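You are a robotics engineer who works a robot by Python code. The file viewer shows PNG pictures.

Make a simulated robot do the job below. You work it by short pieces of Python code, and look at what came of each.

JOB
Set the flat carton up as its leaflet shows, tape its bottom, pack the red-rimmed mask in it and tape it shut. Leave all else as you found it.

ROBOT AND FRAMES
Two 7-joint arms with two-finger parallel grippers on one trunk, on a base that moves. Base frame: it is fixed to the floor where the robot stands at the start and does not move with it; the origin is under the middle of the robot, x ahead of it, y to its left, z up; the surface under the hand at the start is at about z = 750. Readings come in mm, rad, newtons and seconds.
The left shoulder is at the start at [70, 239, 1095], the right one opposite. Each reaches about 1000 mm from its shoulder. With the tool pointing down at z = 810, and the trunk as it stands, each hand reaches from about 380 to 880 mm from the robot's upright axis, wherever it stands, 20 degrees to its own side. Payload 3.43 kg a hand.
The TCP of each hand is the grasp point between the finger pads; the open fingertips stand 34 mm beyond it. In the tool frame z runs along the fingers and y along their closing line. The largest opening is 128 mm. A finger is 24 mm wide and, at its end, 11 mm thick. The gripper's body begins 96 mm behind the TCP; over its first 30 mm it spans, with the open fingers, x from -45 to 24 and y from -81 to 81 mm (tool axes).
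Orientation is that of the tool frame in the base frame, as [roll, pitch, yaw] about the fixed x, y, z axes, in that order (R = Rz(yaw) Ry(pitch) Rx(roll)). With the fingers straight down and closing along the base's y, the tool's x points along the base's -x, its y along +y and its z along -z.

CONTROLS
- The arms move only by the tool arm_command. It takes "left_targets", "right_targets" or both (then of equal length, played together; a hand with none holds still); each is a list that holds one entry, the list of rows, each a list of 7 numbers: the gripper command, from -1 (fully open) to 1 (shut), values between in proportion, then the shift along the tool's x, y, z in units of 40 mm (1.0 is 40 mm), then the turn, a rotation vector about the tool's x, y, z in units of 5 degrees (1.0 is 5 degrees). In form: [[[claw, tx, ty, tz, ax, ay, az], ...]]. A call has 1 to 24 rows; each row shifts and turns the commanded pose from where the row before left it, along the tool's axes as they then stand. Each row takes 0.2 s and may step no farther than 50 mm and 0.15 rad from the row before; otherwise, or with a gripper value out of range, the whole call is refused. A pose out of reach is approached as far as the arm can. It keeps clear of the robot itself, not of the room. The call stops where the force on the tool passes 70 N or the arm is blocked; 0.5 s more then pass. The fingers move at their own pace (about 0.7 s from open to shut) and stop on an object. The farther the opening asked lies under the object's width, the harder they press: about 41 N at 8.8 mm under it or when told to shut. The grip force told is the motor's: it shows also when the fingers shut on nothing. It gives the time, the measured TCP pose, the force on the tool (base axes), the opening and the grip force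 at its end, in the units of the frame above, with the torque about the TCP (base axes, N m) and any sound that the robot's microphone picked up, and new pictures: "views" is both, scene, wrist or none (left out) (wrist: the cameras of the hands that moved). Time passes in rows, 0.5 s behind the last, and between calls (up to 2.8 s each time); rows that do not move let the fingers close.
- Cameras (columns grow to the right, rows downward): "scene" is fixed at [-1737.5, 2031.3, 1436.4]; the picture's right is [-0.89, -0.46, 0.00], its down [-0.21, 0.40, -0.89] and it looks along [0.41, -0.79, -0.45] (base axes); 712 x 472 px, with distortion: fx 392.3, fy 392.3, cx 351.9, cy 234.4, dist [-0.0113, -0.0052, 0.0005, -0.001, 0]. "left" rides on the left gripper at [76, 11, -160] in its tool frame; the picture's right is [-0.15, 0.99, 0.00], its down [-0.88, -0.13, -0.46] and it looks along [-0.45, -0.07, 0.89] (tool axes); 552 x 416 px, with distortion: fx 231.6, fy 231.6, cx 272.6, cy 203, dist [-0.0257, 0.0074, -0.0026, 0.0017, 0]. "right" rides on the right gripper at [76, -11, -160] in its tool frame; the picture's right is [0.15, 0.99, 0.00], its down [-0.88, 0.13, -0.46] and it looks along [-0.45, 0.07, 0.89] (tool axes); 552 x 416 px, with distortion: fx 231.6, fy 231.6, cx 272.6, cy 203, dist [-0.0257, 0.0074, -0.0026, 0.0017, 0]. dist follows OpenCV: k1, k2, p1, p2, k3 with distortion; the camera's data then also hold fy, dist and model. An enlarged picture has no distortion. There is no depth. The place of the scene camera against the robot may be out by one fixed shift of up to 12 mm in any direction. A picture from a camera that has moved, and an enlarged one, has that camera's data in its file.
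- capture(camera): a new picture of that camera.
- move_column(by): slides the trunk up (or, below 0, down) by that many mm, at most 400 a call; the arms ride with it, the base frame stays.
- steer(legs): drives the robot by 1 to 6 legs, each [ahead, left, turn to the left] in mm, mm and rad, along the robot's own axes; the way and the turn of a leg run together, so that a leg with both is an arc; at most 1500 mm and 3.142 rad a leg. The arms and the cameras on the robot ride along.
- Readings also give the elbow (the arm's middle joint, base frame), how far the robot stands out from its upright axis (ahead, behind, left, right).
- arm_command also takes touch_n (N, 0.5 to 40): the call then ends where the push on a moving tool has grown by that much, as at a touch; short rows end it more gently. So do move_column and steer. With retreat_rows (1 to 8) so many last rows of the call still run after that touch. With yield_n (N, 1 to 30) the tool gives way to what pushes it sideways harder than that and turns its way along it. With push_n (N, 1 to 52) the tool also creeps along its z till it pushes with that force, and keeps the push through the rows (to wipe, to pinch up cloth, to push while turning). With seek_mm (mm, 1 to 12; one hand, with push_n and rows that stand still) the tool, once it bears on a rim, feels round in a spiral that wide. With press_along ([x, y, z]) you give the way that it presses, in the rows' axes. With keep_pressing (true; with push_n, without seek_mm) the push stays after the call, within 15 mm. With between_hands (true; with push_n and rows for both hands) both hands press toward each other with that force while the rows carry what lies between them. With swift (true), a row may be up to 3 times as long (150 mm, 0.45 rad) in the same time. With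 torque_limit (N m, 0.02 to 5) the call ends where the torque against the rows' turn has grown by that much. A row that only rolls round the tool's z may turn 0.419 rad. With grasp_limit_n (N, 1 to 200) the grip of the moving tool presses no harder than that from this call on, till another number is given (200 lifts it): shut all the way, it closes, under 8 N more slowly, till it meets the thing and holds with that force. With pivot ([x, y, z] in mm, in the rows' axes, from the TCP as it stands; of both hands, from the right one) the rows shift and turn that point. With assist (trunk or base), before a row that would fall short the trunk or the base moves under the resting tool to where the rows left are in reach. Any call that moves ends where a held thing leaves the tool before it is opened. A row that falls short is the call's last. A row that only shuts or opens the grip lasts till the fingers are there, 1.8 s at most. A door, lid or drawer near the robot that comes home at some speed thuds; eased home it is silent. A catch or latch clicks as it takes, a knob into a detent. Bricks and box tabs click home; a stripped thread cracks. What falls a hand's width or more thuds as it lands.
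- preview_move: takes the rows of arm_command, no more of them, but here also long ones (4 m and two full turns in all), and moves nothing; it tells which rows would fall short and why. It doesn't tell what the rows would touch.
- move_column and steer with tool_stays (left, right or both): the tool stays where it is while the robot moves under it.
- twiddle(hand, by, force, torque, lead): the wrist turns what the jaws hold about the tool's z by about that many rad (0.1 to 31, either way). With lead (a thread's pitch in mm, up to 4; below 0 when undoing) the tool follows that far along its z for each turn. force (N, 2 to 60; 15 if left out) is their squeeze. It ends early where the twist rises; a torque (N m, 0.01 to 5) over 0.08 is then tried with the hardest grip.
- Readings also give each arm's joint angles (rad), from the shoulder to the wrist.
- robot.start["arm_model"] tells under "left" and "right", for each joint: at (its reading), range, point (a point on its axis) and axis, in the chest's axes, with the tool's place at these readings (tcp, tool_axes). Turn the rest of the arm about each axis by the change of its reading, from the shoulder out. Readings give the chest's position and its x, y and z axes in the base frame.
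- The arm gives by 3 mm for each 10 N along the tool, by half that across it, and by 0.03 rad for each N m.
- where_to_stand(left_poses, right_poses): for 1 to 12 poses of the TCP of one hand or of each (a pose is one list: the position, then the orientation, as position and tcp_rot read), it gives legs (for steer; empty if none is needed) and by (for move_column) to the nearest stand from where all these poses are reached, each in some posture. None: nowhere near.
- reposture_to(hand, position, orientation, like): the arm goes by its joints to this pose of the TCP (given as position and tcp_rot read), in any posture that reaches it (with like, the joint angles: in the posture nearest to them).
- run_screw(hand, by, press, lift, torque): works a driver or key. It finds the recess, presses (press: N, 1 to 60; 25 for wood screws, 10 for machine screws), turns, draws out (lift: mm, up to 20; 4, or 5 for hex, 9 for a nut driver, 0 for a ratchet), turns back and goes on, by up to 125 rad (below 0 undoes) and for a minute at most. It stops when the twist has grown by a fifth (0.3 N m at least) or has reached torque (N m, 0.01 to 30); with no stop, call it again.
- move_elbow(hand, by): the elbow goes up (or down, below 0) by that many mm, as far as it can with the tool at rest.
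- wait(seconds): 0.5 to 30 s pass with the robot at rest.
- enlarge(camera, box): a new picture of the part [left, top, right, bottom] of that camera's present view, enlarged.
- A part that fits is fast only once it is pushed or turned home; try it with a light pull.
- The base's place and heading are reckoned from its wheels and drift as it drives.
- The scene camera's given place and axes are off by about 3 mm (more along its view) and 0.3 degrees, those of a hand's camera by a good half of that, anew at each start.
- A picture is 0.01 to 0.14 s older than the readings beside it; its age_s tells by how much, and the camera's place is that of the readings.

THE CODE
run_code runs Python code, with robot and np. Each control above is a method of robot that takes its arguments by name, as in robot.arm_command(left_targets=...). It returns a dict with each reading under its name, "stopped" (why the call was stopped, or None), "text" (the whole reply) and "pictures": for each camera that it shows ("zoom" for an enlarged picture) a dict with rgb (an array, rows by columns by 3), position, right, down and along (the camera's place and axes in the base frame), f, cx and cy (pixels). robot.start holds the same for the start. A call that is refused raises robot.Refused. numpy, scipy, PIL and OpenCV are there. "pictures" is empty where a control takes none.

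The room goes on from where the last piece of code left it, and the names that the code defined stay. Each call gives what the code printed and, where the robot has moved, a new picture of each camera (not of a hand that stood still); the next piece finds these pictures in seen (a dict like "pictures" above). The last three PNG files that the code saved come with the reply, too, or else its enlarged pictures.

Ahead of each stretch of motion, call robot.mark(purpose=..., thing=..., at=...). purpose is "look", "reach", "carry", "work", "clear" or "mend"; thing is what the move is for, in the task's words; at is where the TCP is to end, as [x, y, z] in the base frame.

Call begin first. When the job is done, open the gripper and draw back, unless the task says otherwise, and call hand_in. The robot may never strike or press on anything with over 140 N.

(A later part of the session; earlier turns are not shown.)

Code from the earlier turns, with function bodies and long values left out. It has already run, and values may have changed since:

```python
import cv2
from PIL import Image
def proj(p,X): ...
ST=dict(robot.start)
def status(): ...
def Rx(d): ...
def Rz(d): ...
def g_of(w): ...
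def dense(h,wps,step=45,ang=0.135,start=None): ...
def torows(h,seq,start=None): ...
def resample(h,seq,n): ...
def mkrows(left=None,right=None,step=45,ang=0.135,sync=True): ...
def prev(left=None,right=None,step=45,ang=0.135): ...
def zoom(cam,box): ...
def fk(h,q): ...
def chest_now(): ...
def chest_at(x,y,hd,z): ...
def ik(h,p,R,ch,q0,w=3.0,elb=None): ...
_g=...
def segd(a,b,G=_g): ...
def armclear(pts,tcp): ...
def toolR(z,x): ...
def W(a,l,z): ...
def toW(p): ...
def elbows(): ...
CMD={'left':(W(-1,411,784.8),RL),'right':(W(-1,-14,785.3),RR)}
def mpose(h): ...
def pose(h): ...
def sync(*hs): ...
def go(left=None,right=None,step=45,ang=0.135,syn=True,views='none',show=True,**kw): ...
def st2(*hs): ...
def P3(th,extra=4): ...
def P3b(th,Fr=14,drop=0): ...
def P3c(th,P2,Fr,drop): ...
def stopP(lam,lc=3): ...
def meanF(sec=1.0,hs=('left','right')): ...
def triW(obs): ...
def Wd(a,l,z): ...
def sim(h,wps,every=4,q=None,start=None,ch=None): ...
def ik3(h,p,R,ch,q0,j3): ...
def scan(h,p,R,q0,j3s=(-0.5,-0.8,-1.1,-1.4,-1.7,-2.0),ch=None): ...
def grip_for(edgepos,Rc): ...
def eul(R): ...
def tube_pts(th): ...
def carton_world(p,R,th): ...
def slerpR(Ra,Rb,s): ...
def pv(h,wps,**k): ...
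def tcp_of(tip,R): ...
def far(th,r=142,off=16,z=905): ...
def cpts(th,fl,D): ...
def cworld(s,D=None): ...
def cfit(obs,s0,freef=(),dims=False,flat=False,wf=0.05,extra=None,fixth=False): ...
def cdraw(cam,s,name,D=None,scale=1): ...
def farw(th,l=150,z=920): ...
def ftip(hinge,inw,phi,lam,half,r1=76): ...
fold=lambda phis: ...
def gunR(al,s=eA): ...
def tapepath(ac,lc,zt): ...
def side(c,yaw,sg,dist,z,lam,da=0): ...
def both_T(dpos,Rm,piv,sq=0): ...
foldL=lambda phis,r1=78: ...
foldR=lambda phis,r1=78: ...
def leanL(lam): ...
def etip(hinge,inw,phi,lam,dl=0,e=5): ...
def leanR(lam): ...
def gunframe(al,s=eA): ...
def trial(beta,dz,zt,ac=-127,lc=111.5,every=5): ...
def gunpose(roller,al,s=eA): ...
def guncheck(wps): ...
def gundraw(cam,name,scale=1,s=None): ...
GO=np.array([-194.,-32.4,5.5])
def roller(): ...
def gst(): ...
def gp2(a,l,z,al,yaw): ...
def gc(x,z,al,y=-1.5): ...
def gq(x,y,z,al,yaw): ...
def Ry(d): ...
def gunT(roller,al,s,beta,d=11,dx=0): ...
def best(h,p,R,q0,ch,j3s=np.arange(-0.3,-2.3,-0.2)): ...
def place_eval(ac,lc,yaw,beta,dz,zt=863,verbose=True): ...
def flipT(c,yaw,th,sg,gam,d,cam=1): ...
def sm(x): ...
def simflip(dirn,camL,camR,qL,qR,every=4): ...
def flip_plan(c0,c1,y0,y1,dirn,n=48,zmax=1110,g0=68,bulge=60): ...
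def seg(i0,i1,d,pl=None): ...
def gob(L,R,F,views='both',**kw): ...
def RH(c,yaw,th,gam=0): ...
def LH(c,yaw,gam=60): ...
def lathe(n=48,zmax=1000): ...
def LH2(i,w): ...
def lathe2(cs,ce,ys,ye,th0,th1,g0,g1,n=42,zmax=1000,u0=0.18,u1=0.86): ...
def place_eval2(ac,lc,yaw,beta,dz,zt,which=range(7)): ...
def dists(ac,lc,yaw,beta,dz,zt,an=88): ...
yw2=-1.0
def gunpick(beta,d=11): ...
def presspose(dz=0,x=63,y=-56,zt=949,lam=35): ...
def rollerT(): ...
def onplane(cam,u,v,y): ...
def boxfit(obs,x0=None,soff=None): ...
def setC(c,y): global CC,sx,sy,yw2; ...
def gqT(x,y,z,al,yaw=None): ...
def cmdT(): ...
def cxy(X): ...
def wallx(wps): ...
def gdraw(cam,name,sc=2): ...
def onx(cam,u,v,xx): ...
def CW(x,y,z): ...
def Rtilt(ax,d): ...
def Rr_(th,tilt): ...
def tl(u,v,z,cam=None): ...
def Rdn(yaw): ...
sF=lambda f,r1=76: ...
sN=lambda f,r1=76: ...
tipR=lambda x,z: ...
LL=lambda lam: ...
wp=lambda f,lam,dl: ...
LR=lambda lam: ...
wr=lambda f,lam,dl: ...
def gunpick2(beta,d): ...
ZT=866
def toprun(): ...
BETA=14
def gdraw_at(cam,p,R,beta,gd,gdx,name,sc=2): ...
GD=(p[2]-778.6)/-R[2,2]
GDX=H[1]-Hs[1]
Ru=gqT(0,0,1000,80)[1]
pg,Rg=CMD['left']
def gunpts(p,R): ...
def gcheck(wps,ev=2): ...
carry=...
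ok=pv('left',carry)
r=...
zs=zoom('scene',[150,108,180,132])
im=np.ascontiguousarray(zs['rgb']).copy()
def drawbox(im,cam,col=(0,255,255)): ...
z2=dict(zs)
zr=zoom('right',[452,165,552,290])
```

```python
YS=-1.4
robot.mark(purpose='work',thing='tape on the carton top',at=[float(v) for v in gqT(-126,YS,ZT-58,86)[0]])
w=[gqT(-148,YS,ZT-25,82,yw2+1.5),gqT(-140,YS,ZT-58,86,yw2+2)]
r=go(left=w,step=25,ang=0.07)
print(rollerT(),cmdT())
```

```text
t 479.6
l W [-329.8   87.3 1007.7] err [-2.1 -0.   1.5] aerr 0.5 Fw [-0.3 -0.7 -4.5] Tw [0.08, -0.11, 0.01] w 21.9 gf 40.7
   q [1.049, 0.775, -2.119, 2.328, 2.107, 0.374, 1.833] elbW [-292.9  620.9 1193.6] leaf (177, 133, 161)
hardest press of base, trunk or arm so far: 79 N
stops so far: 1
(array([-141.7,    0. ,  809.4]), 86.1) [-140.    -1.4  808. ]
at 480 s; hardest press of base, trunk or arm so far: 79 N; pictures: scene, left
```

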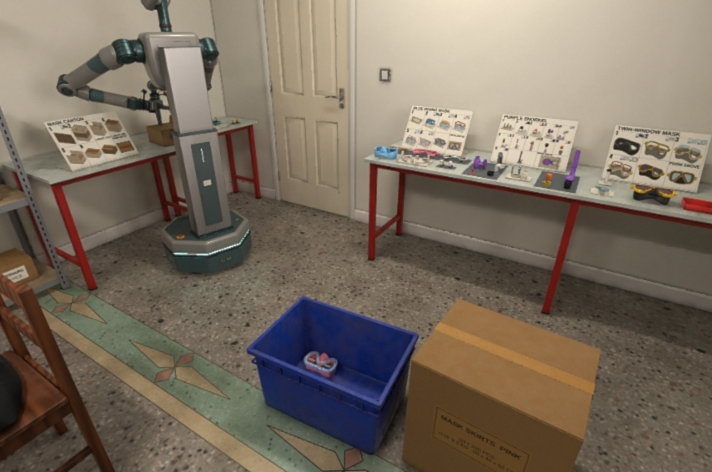

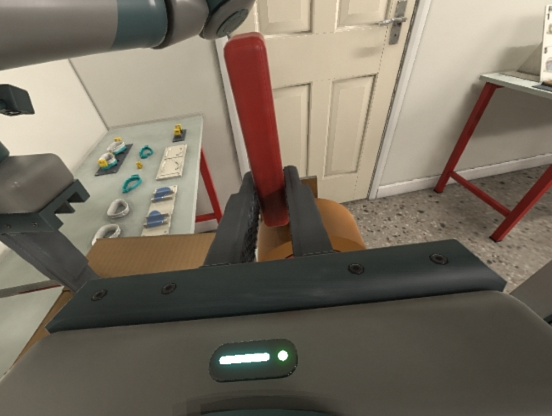

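```python
YS=-2.5
r=go(left=[gqT(-124,YS,ZT-58,86,yw2+2)+(1,4),gqT(-124,YS,ZT-58,86,yw2+2)+(1,2)],step=5)
print(rollerT(),cmdT());st2('right')
```

```text
t 480.9
l W [-315.6   88.  1006.8] err [-4.   0.2  0.6] aerr 1.9 Fw [-4.8 -0.5 -4.5] Tw [0.01, 0.84, 0.01] w 21.9 gf 41.0
   q [1.044, 0.789, -2.068, 2.299, 2.094, 0.309, 1.902] elbW [-296.6  623.  1194.3] leaf (179, 128, 149)
heard: rip
hardest press of base, trunk or arm so far: 79 N
stops so far: 1
(array([-134. ,   -0.2,  808. ]), 84.3) [-124.    -2.5  808. ]
t 480.9
r W [-91.5 101.4 898. ] err [ 0.8  0.9 -1.4] aerr 0.2 Fw [-1.3 -2.1 13.3] Tw [-0.19, -0.01, -0.06] w 0.2 gf 31.2
   q [0.984, 0.251, -1.374, 1.587, 1.014, -1.587, -0.407] elbW [-224.9 -213.7 1142.8] leaf (627, 356, 332)
at 481 s; hardest press of base, trunk or arm so far: 79 N; pictures: scene, left
```

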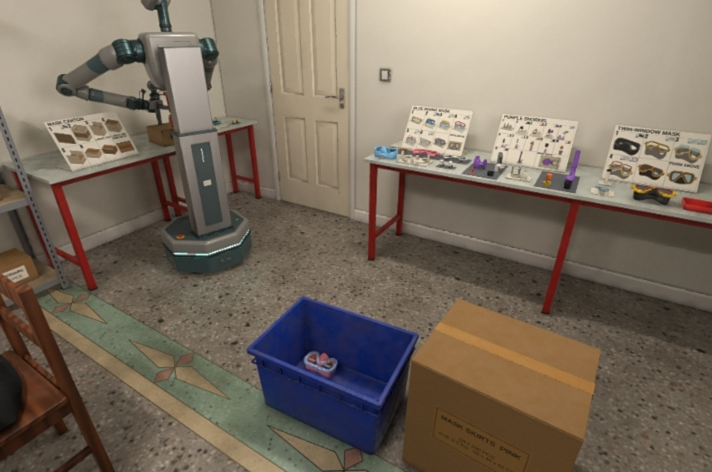

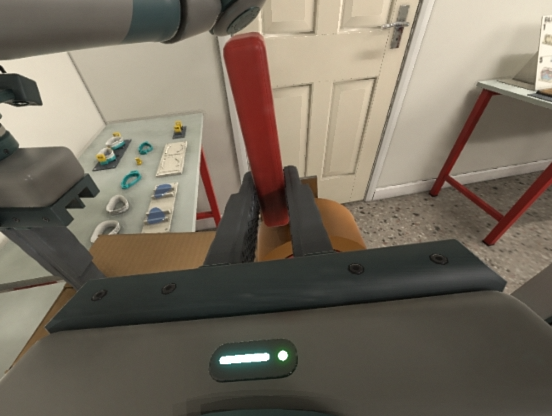

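```python
r=go(left=[gqT(-125.5,YS,ZT-10,84,yw2+2)],step=9)
print(rollerT(),cmdT())
cr=robot.capture(camera='right')['pictures']['right'];gdraw(cr,'gr.png')
zs=zoom('scene',[150,112,180,144]);im=np.ascontiguousarray(zs['rgb']).copy();drawbox(im,zs);z2=dict(zs);z2['rgb']=im;gdraw(z2,'gs.png',2)
```

```text
t 482.6
l W [-309.1   89.4 1055.3] err [-2.9  0.8  0.5] aerr 1.4 Fw [-4.6 -0.3 -4.5] Tw [-0.0, 0.64, -0.01] w 22.0 gf 40.9
   q [1.192, 0.791, -2.122, 2.4, 2.257, 0.354, 1.864] elbW [-274.3  626.6 1235.1] leaf (221, 156, 168)
heard: rip
hardest press of base, trunk or arm so far: 79 N
stops so far: 1
(array([-132.8,    0.2,  856.2]), 82.7) [-125.5   -2.5  856. ]
at 483 s; hardest press of base, trunk or arm so far: 79 N; pictures: scene, left, gr.png, gs.png
```

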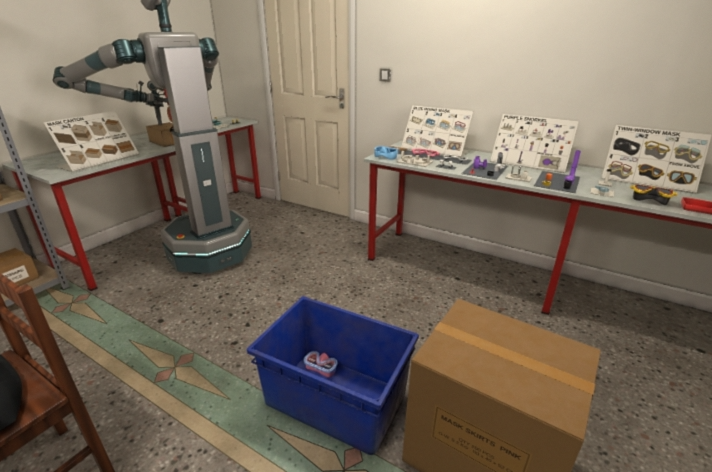

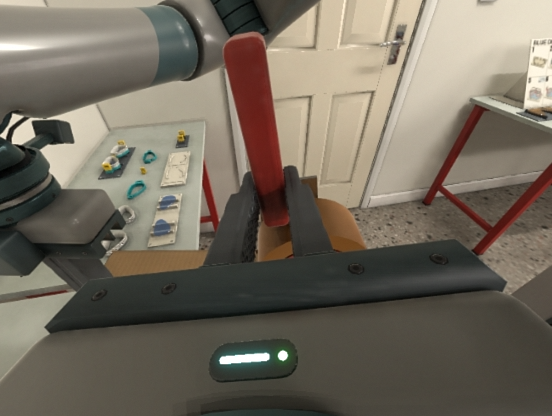

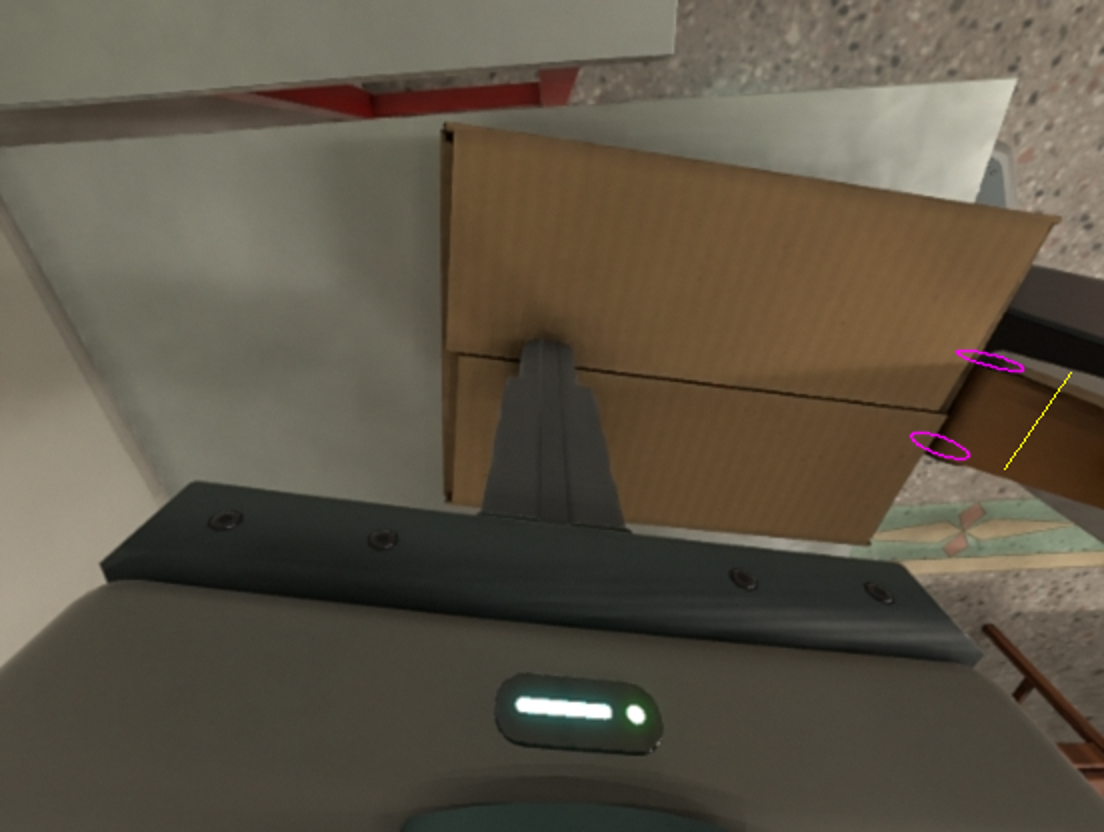

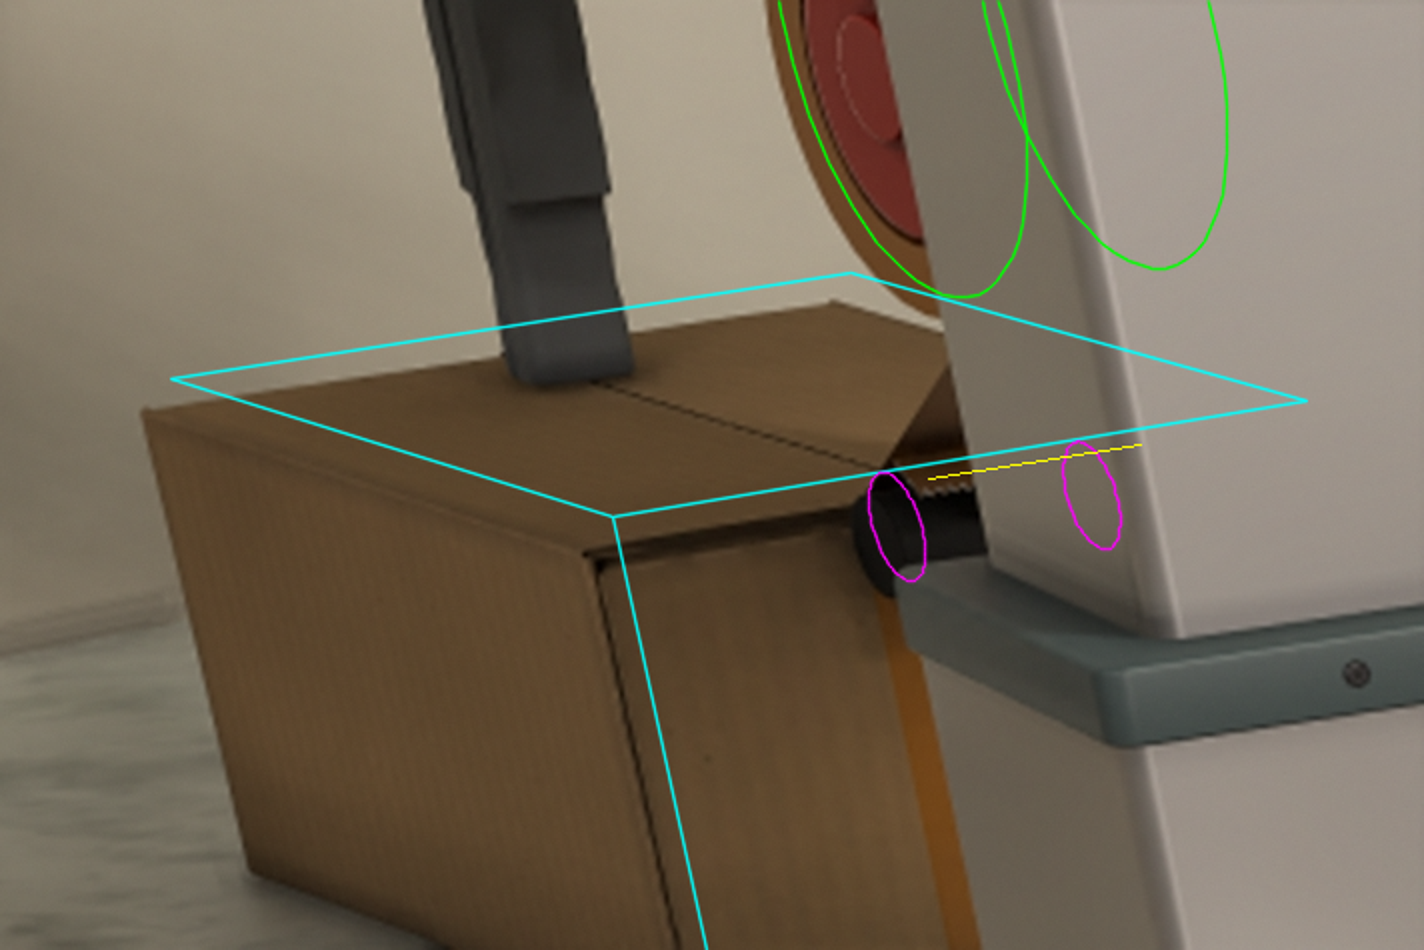

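```python
YS=-3.0
w=[gqT(-125.5,YS,ZT+4,83,yw2+1.8),gqT(-124,YS,ZT+13,82,yw2+1.4),gqT(-110,YS,ZT+13,81,yw2+0.8),gqT(-103,YS,ZT+9.5,80,yw2+0.4)+(1,2)]
r=go(left=w,step=6)
print(rollerT(),cmdT());st2('right')
cr=robot.capture(camera='right')['pictures']['right'];gdraw(cr,'gr.png')
zs=zoom('scene',[150,112,180,144]);im=np.ascontiguousarray(zs['rgb']).copy();drawbox(im,zs);z2=dict(zs);z2['rgb']=im;gdraw(z2,'gs.png',2)
```

```text
t 485.2
l W [-269.7   92.4 1075. ] err [-0.   0.3  0.4] aerr 0.2 Fw [-0.5 -0.3 -4.5] Tw [0.06, -0.15, 0.0] w 21.9 gf 41.0
   q [1.203, 0.838, -1.979, 2.337, 2.267, 0.164, 1.986] elbW [-278.   636.9 1248.9] leaf (232, 150, 154)
hardest press of base, trunk or arm so far: 79 N
stops so far: 1
(array([-102.5,   -2.2,  875.9]), 80.2) [-103.    -3.   875.5]
t 485.2
r W [-91.5 101.3 898. ] err [ 0.9  0.9 -1.4] aerr 0.0 Fw [-0.2 -1.6 15.1] Tw [-0.19, 0.02, -0.05] w 0.2 gf 32.1
   q [0.984, 0.253, -1.374, 1.59, 1.012, -1.587, -0.405] elbW [-228.9 -216.9 1137.6] leaf (627, 356, 333)
at 485 s; hardest press of base, trunk or arm so far: 79 N; pictures: scene, left, gr.png, gs.png
```

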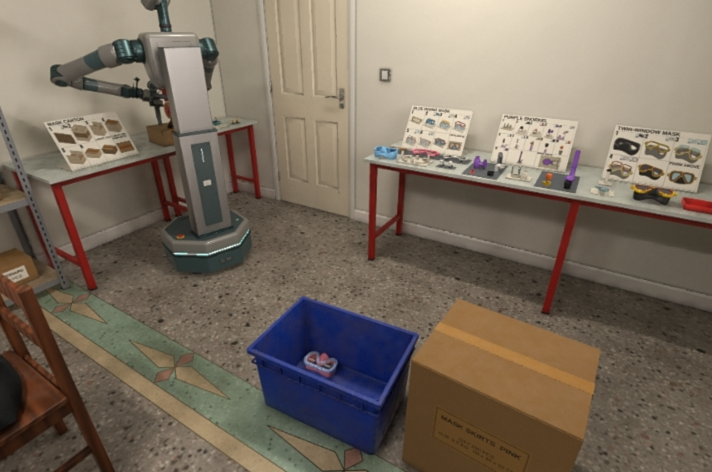

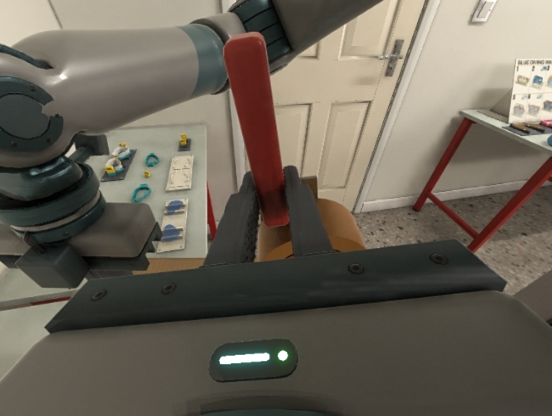

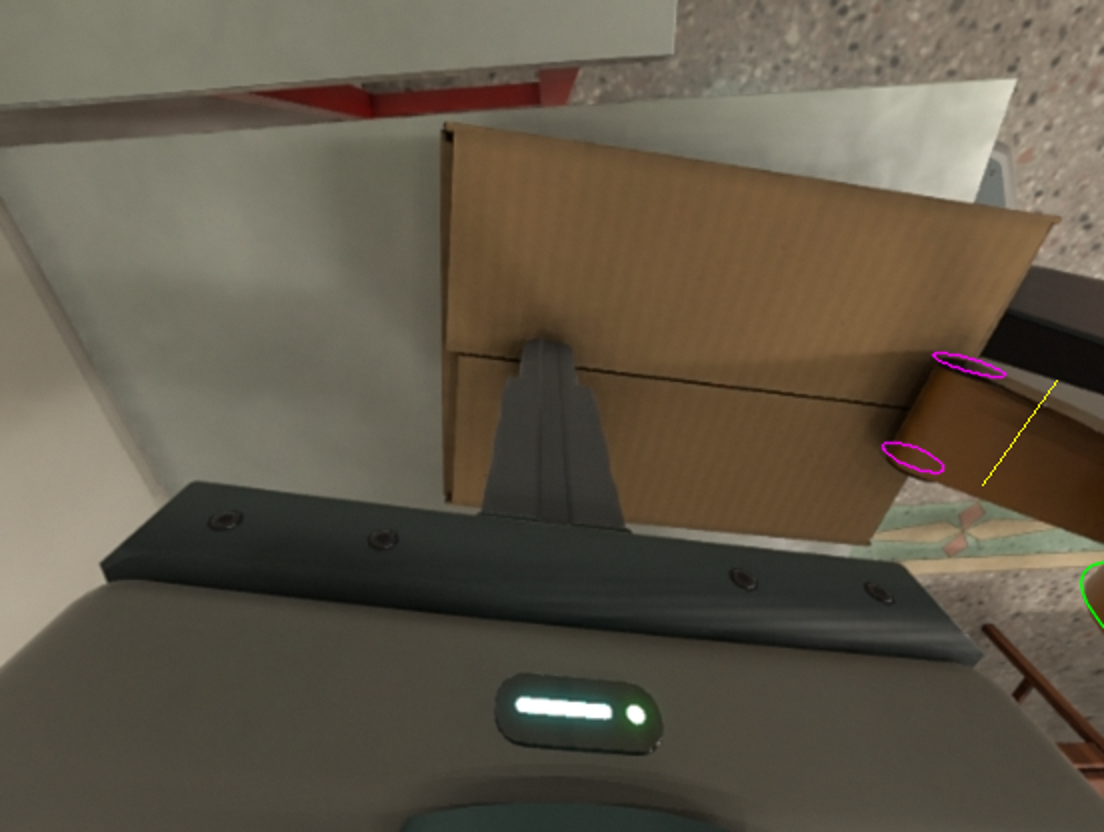

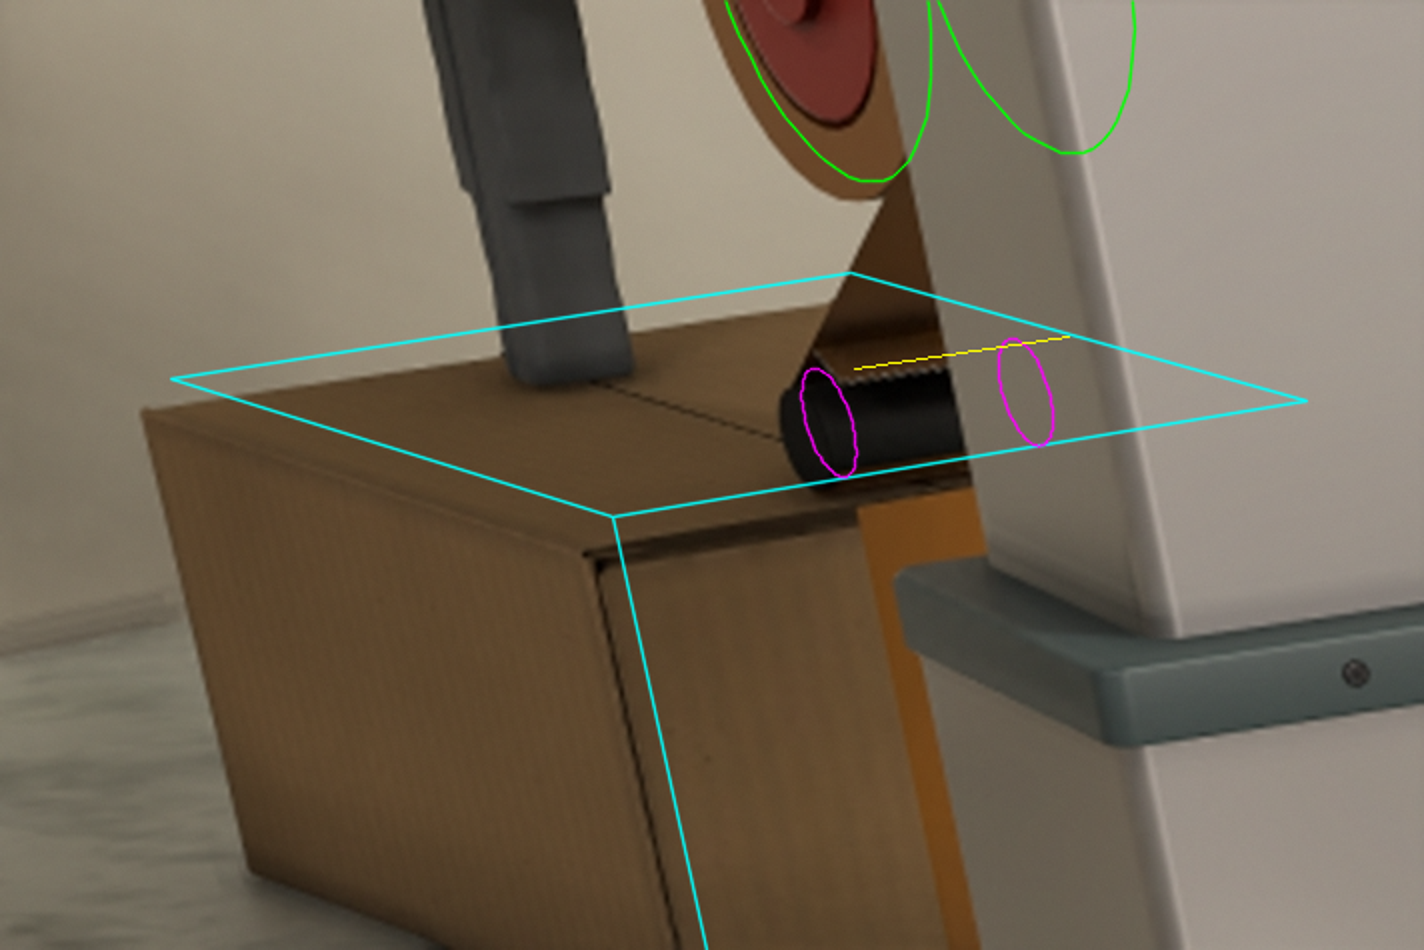

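```python
r=go(left=[gqT(-105,YS,ZT+5.5,80,yw2+0.4)+(1,2),gqT(-105,YS,ZT+5.5,80,yw2+0.4)+(1,2)],step=3)
print(rollerT(),cmdT())
```

```text
t 486.1
l W [-273.    92.8 1074.1] err [-1.3  0.8  3.5] aerr 0.5 Fw [0.6 1.1 3.2] Tw [0.08, -0.28, 0.0] w 21.9 gf 40.8
   q [1.196, 0.836, -1.983, 2.339, 2.262, 0.171, 1.979] elbW [-281.7  639.8 1242.4] leaf (230, 149, 154)
heard: rip
hardest press of base, trunk or arm so far: 79 N
stops so far: 1
(array([-104.6,   -1.8,  875. ]), 80.4) [-105.    -3.   871.5]
at 486 s; hardest press of base, trunk or arm so far: 79 N; pictures: scene
```

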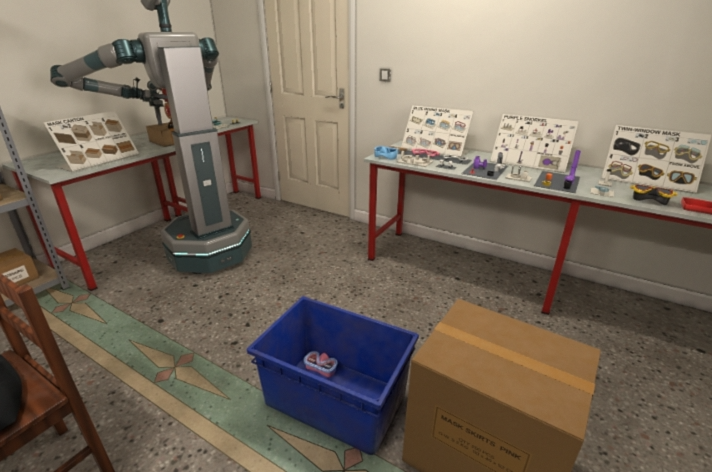

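```python
r=go(left=[gqT(-60,YS,ZT+6,80,yw2+0.3)],step=9)
print(rollerT(),cmdT());st2('right')
cr=robot.capture(camera='right')['pictures']['right'];gdraw(cr,'gr.png')
zs=zoom('scene',[140,90,190,144]);Image.fromarray(zs['rgb']).resize((zs['rgb'].shape[1]*2,zs['rgb'].shape[0]*2)).save('gs.png')
pr,Rr=mpose('right')
w=[(pr+np.array([0,0,14]),Rr),presspose(22,zt=866),presspose(3,zt=866)]
sim('right',w,every=2,start=(pr,Rr))
```

```text
t 487.9
l W [-229.8   97.3 1074.3] err [-2.9  0.9  3.2] aerr 0.2 Fw [-0.5 -0.5  2.2] Tw [-0.02, -0.01, -0.01] w 21.9 gf 41.1
   q [1.115, 0.86, -1.794, 2.231, 2.251, -0.007, 2.039] elbW [-294.3  647.2 1230.5] leaf (214, 135, 140)
heard: rip
hardest press of base, trunk or arm so far: 79 N
stops so far: 1
(array([-63.3,  -1.5, 875.2]), 79.9) [-60.  -3. 872.]
t 487.9
r W [-91.5 101.4 898. ] err [ 0.8  0.9 -1.4] aerr 0.0 Fw [-0.8 -1.6 13.6] Tw [-0.19, 0.02, 0.0] w 0.2 gf 31.8
   q [0.984, 0.253, -1.374, 1.588, 1.012, -1.587, -0.407] elbW [-228.9 -216.9 1137.6] leaf (627, 356, 333)
0 [-91.5 101.4 912. ] [1.0, 0.25, -1.37, 1.59, 1.03, -1.6, -0.4] 0.0 0.0 elbW [-224.2 -214.8 1146.6] wr [ -91.1   96.1 1147.9] (627, 360, 332)
2 [-94.3  70.7 916.3] [0.92, 0.41, -1.26, 1.69, 1.12, -1.43, -0.53] 0.0 0.0 elbW [-255.8 -283.  1134. ] wr [ -88.7   10.8 1144.5] (677, 434, 364)
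4 [-97.   40.  920.6] [0.83, 0.55, -1.14, 1.71, 1.28, -1.26, -0.72] 0.0 0.0 elbW [-295.6 -336.8 1123. ] wr [ -86.3  -71.2 1128.4] (707, 506, 390)
6 [-98.4  24.7 903.7] [0.76, 0.59, -1.09, 1.66, 1.38, -1.17, -0.88] 0.0 0.0 elbW [-319.9 -353.1 1110.4] wr [ -85.1 -110.1 1097. ] (714, 537, 405)
at 488 s; hardest press of base, trunk or arm so far: 79 N; pictures: scene, left, gr.png, gs.png
```

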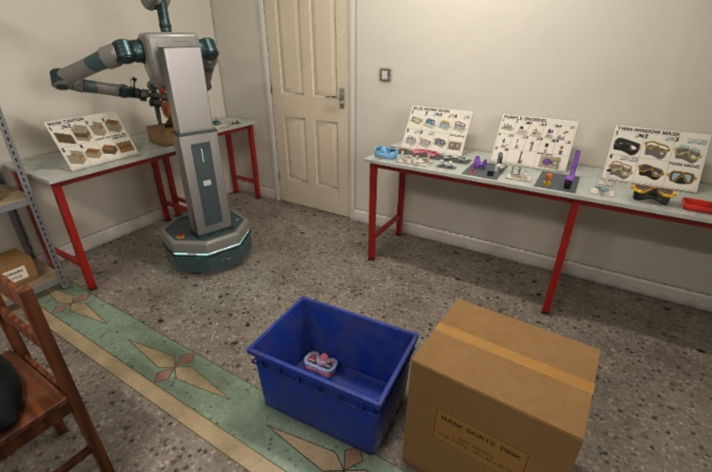

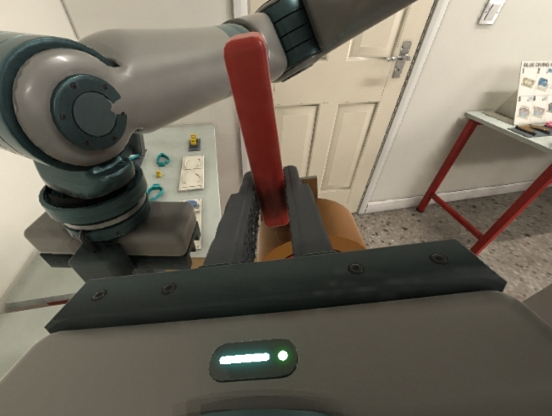

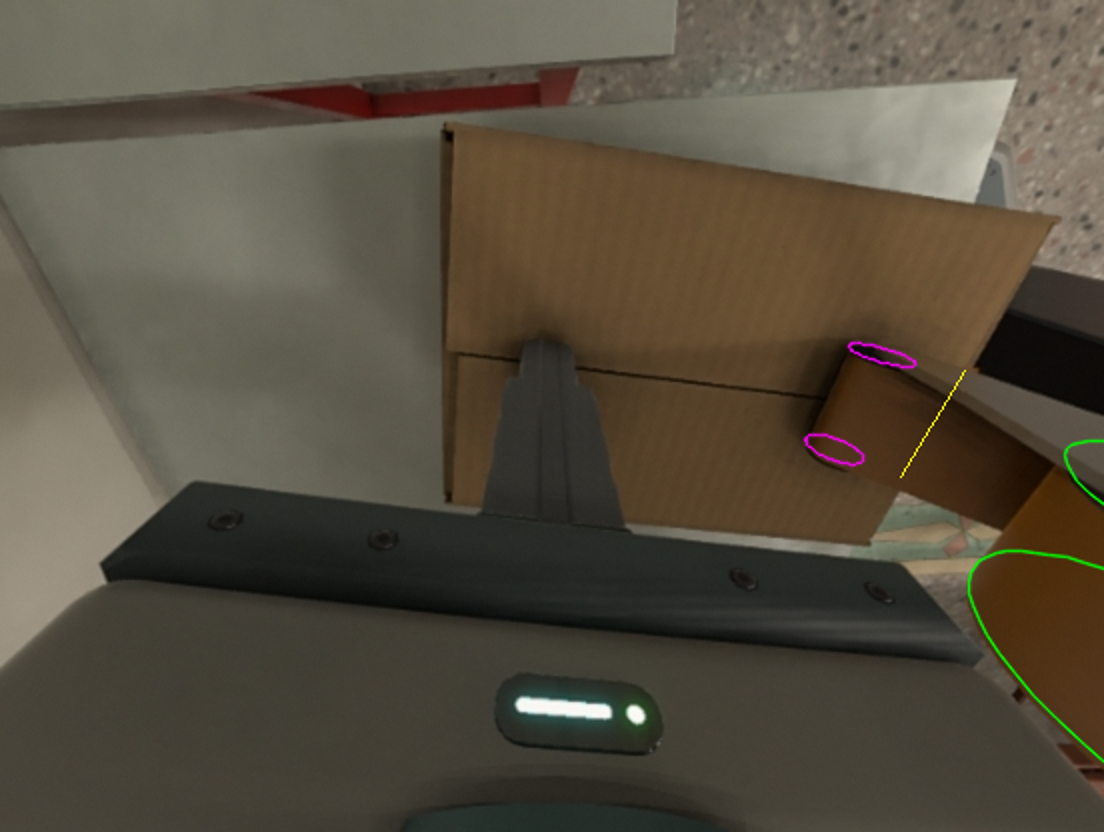

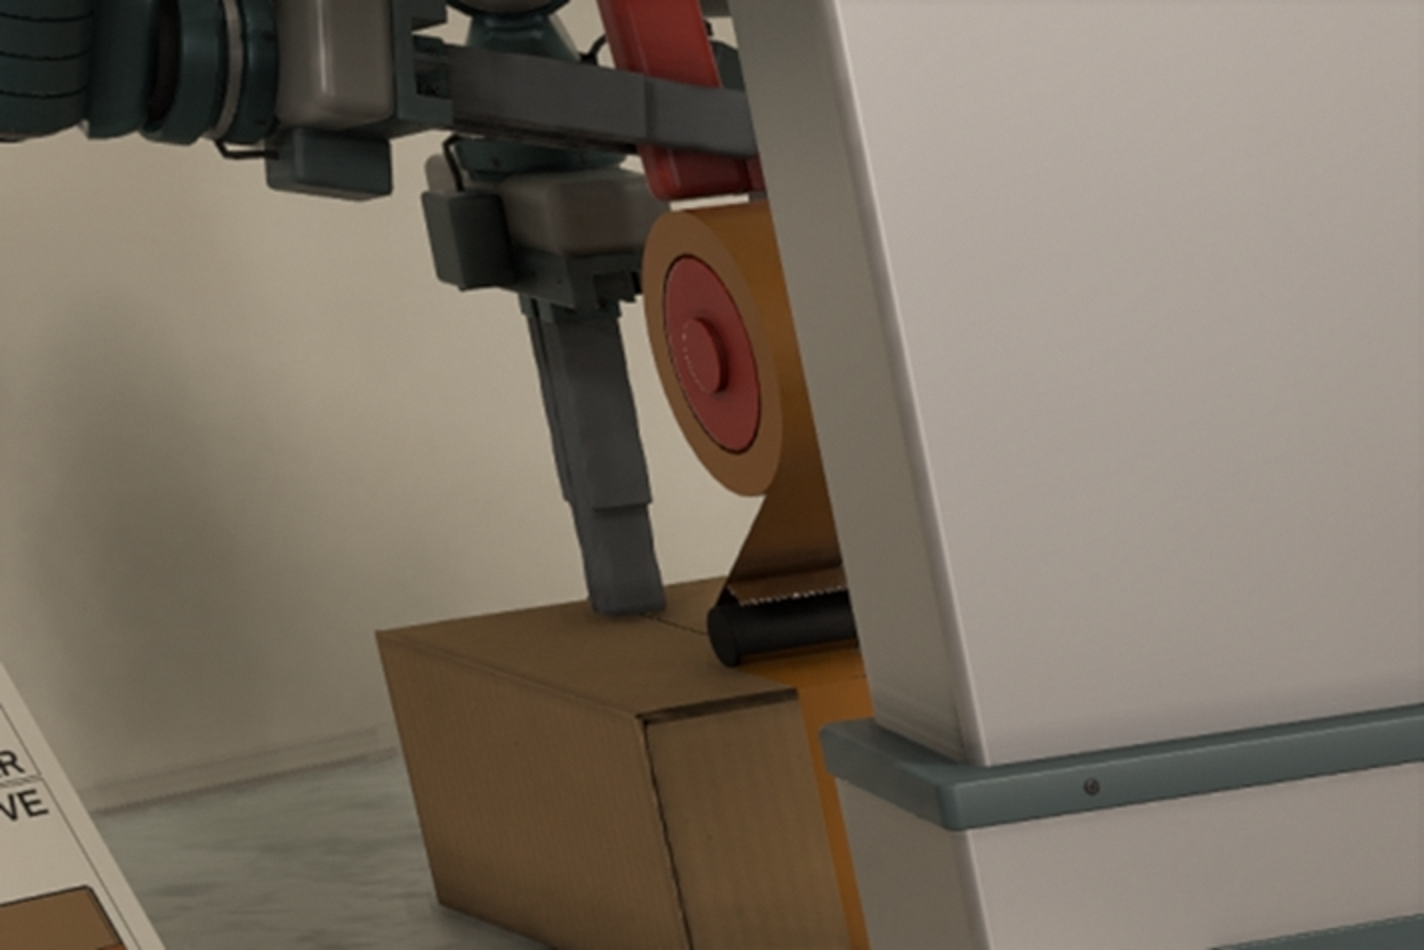

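```python
sync('right')
pr,Rr=mpose('right')
w=[(pr+np.array([0,0,14]),Rr),presspose(20,zt=866),presspose(2,zt=866)+(1,2)]
robot.mark(purpose='work',thing='carton (hold it down beside the seam)',at=[float(v) for v in w[-1][0]])
r=go(right=w,step=25,ang=0.12)
if not r['bad']:
    R=CMD['right'][1]
    r=go(right=[(None,None,1,5)],push_n=17,keep_pressing=True,press_along=[float(v) for v in R.T@np.array([0,0,-1.])])
st2('left');print(rollerT(),cmdT())
cr=robot.capture(camera='right')['pictures']['right'];gdraw(cr,'gr.png')
```

```text
t 489.9
r W [-98.7  24.2 899.4] err [-0.3 -0.5 -3.3] aerr 0.4 Fw [0.3 1.3 5.4] Tw [0.09, 0.0, 0.04] w 0.2 gf 31.7
   q [0.752, 0.602, -1.094, 1.672, 1.388, -1.154, -0.887] elbW [-321.  -355.5 1113.8] leaf (716, 539, 405)
heard: rip
hardest press of base, trunk or arm so far: 79 N
stops so far: 1
t 491.1
r W [-98.6  24.  899. ] err [0. 0. 0.] aerr 0.0 Fw [-3.1 -2.5 17.3] Tw [0.09, 0.1, 0.04] w 0.2 gf 31.8
   q [0.75, 0.6, -1.091, 1.663, 1.393, -1.152, -0.897] elbW [-324.4 -358.8 1111.6] leaf (716, 541, 406)
hardest press of base, trunk or arm so far: 79 N
stops so far: 1
t 491.1
l W [-229.6   96.9 1074.3] err [-2.7  0.6  3.2] aerr 0.3 Fw [ 0.3 -0.2  3.6] Tw [0.07, -0.17, 0.04] w 21.9 gf 41.2
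   q [1.117, 0.859, -1.798, 2.231, 2.25, -0.005, 2.037] elbW [-293.4  644.7 1229.1] leaf (215, 135, 141)
(array([-61.9,  -1.5, 875.2]), 80.2) [-60.  -3. 872.]
at 491 s; hardest press of base, trunk or arm so far: 79 N; pictures: scene, right, gr.png
```

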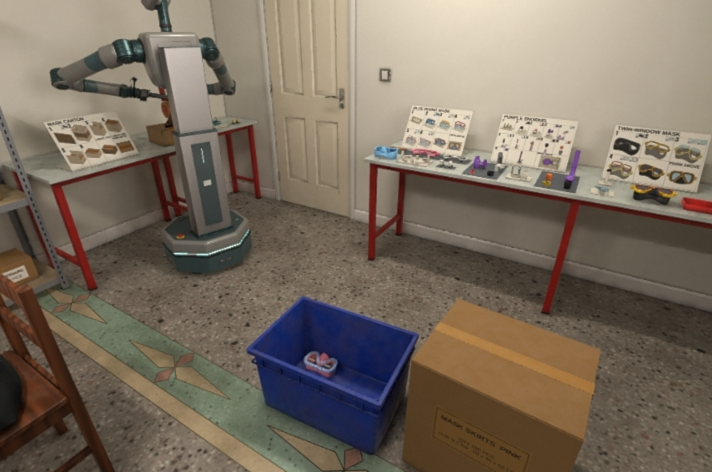

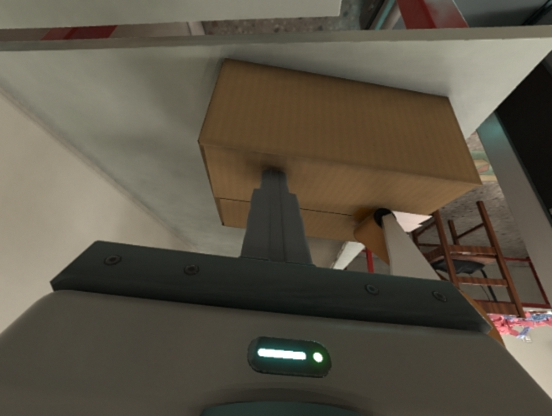

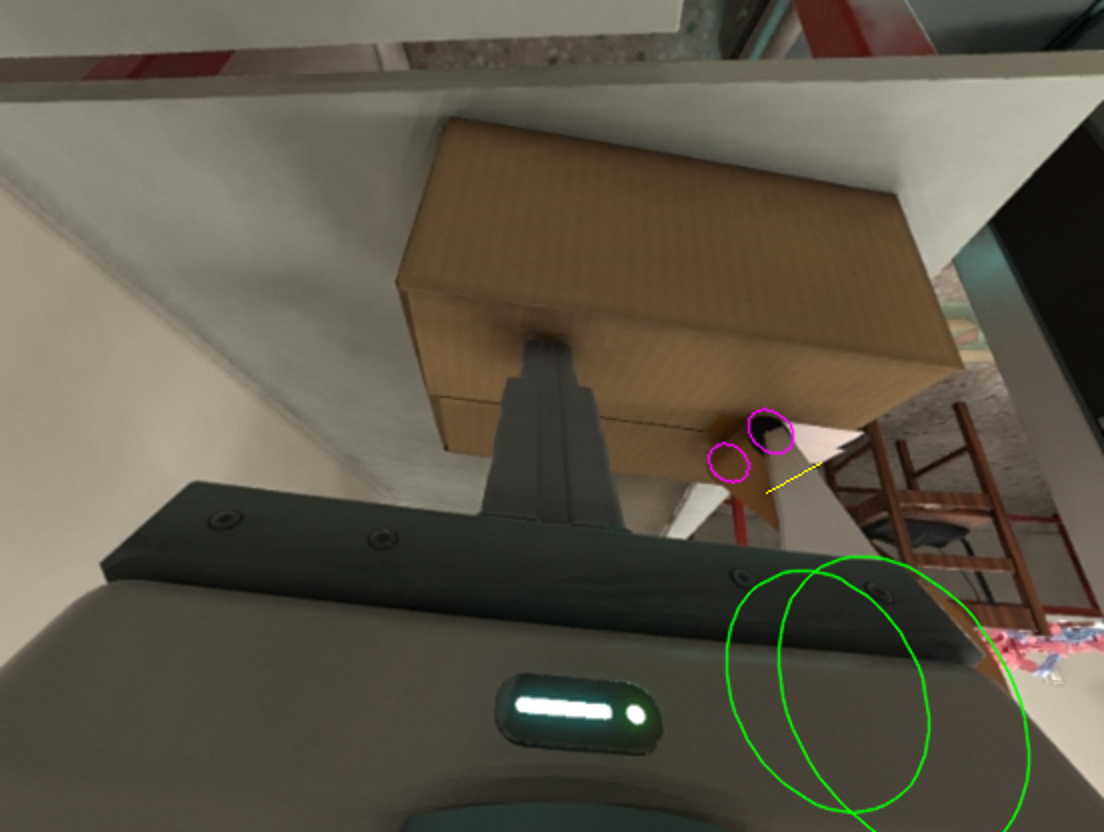

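```python
yT=yw2+0.3
rest=[gqT(20,YS,ZT+5.5,72,yT),gqT(108,YS,ZT+3.5,46,yT),gqT(140,YS,ZT+3,45,yw2+1.5),gqT(130,YS,ZT-10,43,yw2+2.5),gqT(130,YS,ZT-72,43,yw2+2.5),gqT(130,YS,ZT-55,54,yw2+2.5)]
sim('left',rest,every=2);print(wallx(rest))
r=go(left=rest[:1],step=10)
print(rollerT(),cmdT());st2('right')
cr=robot.capture(camera='right')['pictures']['right'];gdraw(cr,'gr.png')
```

```text
0 [-191.2   99.9 1070.2] [1.02, 0.85, -1.61, 2.1, 2.35, -0.18, 2.0] 0.0 0.0 elbW [-304.8  640.4 1208.9] wr [-202.3  328.9 1125.8] (192, 125, 133)
2 [-119.7  107.  1068.4] [0.99, 0.79, -1.47, 1.88, 2.49, -0.41, 1.98] 0.0 0.0 elbW [-292.2  621.4 1197.1] wr [-125.8  336.6 1122.6] (180, 139, 162)
4 [ -34.5  115.6 1050.8] [1.01, 0.66, -1.41, 1.5, 2.65, -0.7, 2.03] 0.0 0.0 elbW [-260.8  577.  1185.8] wr [ -28.9  346.4 1099.8] (170, 158, 224)
6 [  50.7  124.1 1033.3] [1.06, 0.47, -1.4, 1.0, 2.76, -1.04, 2.11] 0.0 0.0 elbW [-218.5  502.1 1183.1] wr [  66.5  356.  1074.4] (171, 167, 305)
8 [  79.9  131.7 1013.7] [1.06, 0.38, -1.39, 0.78, 2.79, -1.15, 2.1] 0.0 0.0 elbW [-208.6  467.2 1176.2] wr [  88.9  364.3 1052.6] (164, 161, 323)
10 [ 79.9 131.7 951.7] [1.01, 0.22, -1.38, 0.41, 2.79, -1.33, 1.96] 0.0 0.0 elbW [-206.4  400.6 1151.3] wr [ 88.9 364.3 990.6] (136, 129, 322)
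12 [ 48.  127.2 989. ] [0.99, 0.46, -1.37, 0.99, 2.73, -0.98, 1.94] 0.0 0.0 elbW [-232.   500.9 1158.6] wr [  48.8  358.6 1035.2] (144, 137, 282)
[(880, 863), (1067, 1073), (1097, 1106), (1091, 1103), (1091, 1103), (1051, 1054)]
t 493.9
l W [-121.5  106.3 1070.8] err [-1.8 -0.7  2.4] aerr 0.7 Fw [-1.4  0.2  4.4] Tw [-0.11, 0.25, -0.01] w 21.9 gf 41.3
   q [0.988, 0.796, -1.461, 1.901, 2.435, -0.403, 2.044] elbW [-293.2  623.5 1192.1] leaf (180, 141, 164)
heard: rip, rip
hardest press of base, trunk or arm so far: 79 N
stops so far: 1
(array([ 15.7,  -3.2, 874.3]), 71.3) [ 20.   -3.  871.5]
t 493.9
r W [-98.6  24.  899.1] err [0.  0.  0.1] aerr 0.0 Fw [-2.7 -1.6 16.9] Tw [0.13, 0.08, 0.04] w 0.2 gf 32.0
   q [0.752, 0.6, -1.093, 1.665, 1.393, -1.154, -0.895] elbW [-324.4 -358.8 1111.6] leaf (716, 541, 406)
at 494 s; hardest press of base, trunk or arm so far: 79 N; pictures: scene, left, gr.png
```

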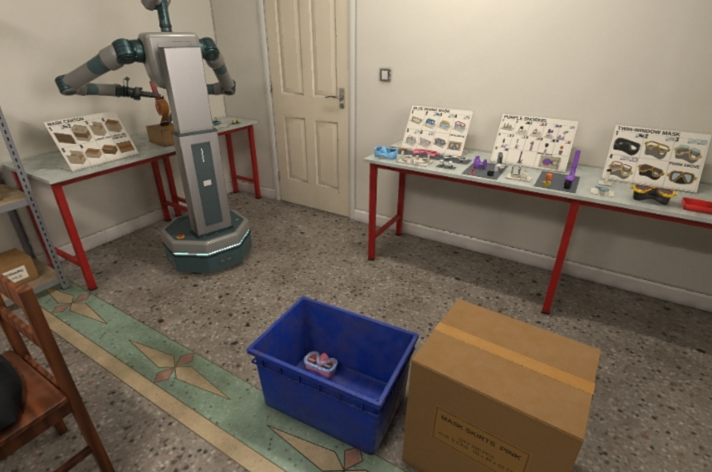

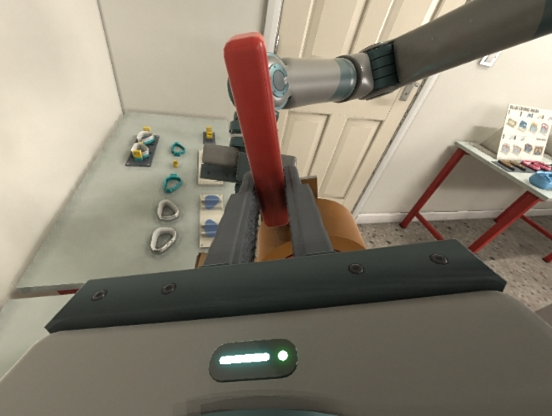

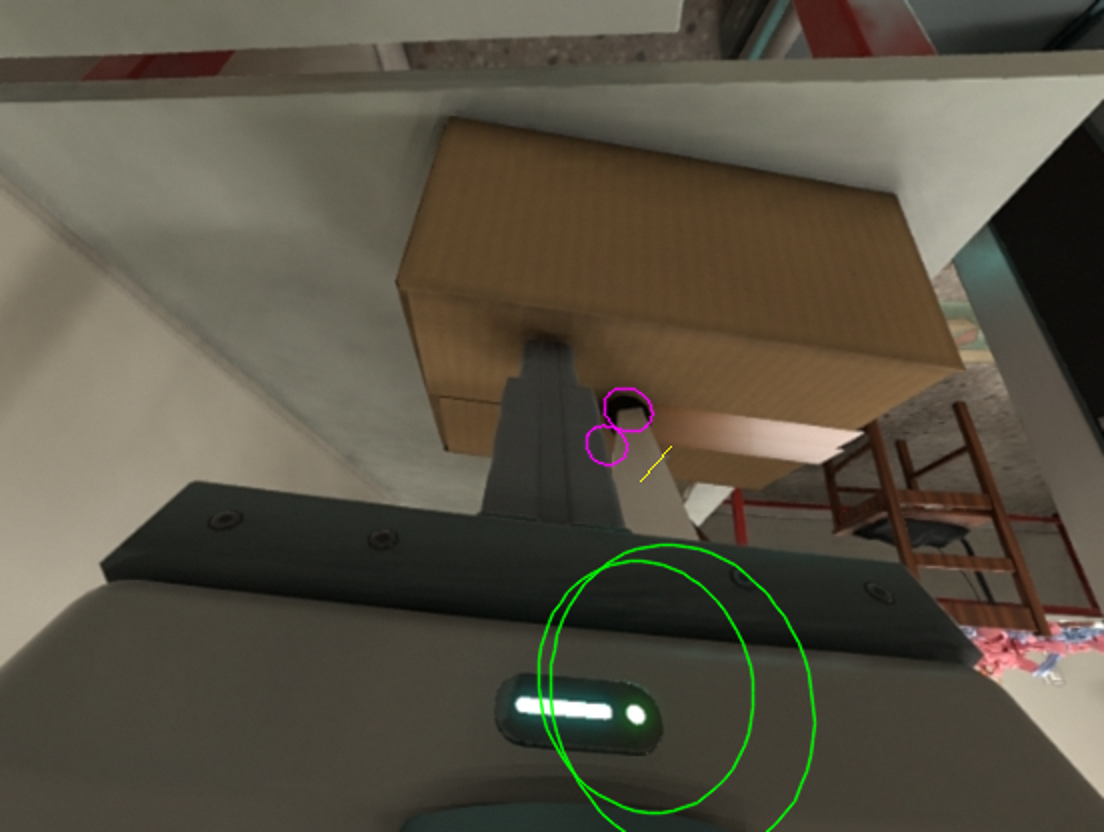

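```python
YS=-1.4
r=go(left=[gqT(64,YS,ZT+5,60,yT),gqT(108,YS,ZT+3.5,46,yT)],step=14)
print(rollerT(),cmdT());st2('right')
cr=robot.capture(camera='right')['pictures']['right'];gdraw(cr,'gr.png')
zs=zoom('scene',[134,100,184,150]);Image.fromarray(zs['rgb']).resize((zs['rgb'].shape[1]*2,zs['rgb'].shape[0]*2)).save('gs.png')
```

```text
t 497.2
l W [  48.8  126.  1035.6] err [-1.7  0.2  2.3] aerr 1.2 Fw [-0.6  0.2  2.7] Tw [-0.09, 0.58, -0.05] w 21.9 gf 40.9
   q [0.939, 0.445, -1.098, 1.038, 2.457, -1.107, 2.29] elbW [-233.9  497.2 1146. ] leaf (132, 131, 302)
heard: rip, rip, rip
hardest press of base, trunk or arm so far: 79 N
stops so far: 1
(array([102.9,  -0.6, 874.1]), 44.8) [108.   -1.4 869.5]
t 497.2
r W [-98.6  24.  899. ] err [0. 0. 0.] aerr 0.1 Fw [-2.1 -1.4 16.2] Tw [0.13, 0.07, 0.02] w 0.2 gf 32.0
   q [0.75, 0.602, -1.091, 1.667, 1.393, -1.152, -0.894] elbW [-324.4 -358.8 1111.6] leaf (717, 542, 406)
at 497 s; hardest press of base, trunk or arm so far: 79 N; pictures: scene, left, gr.png, gs.png
```

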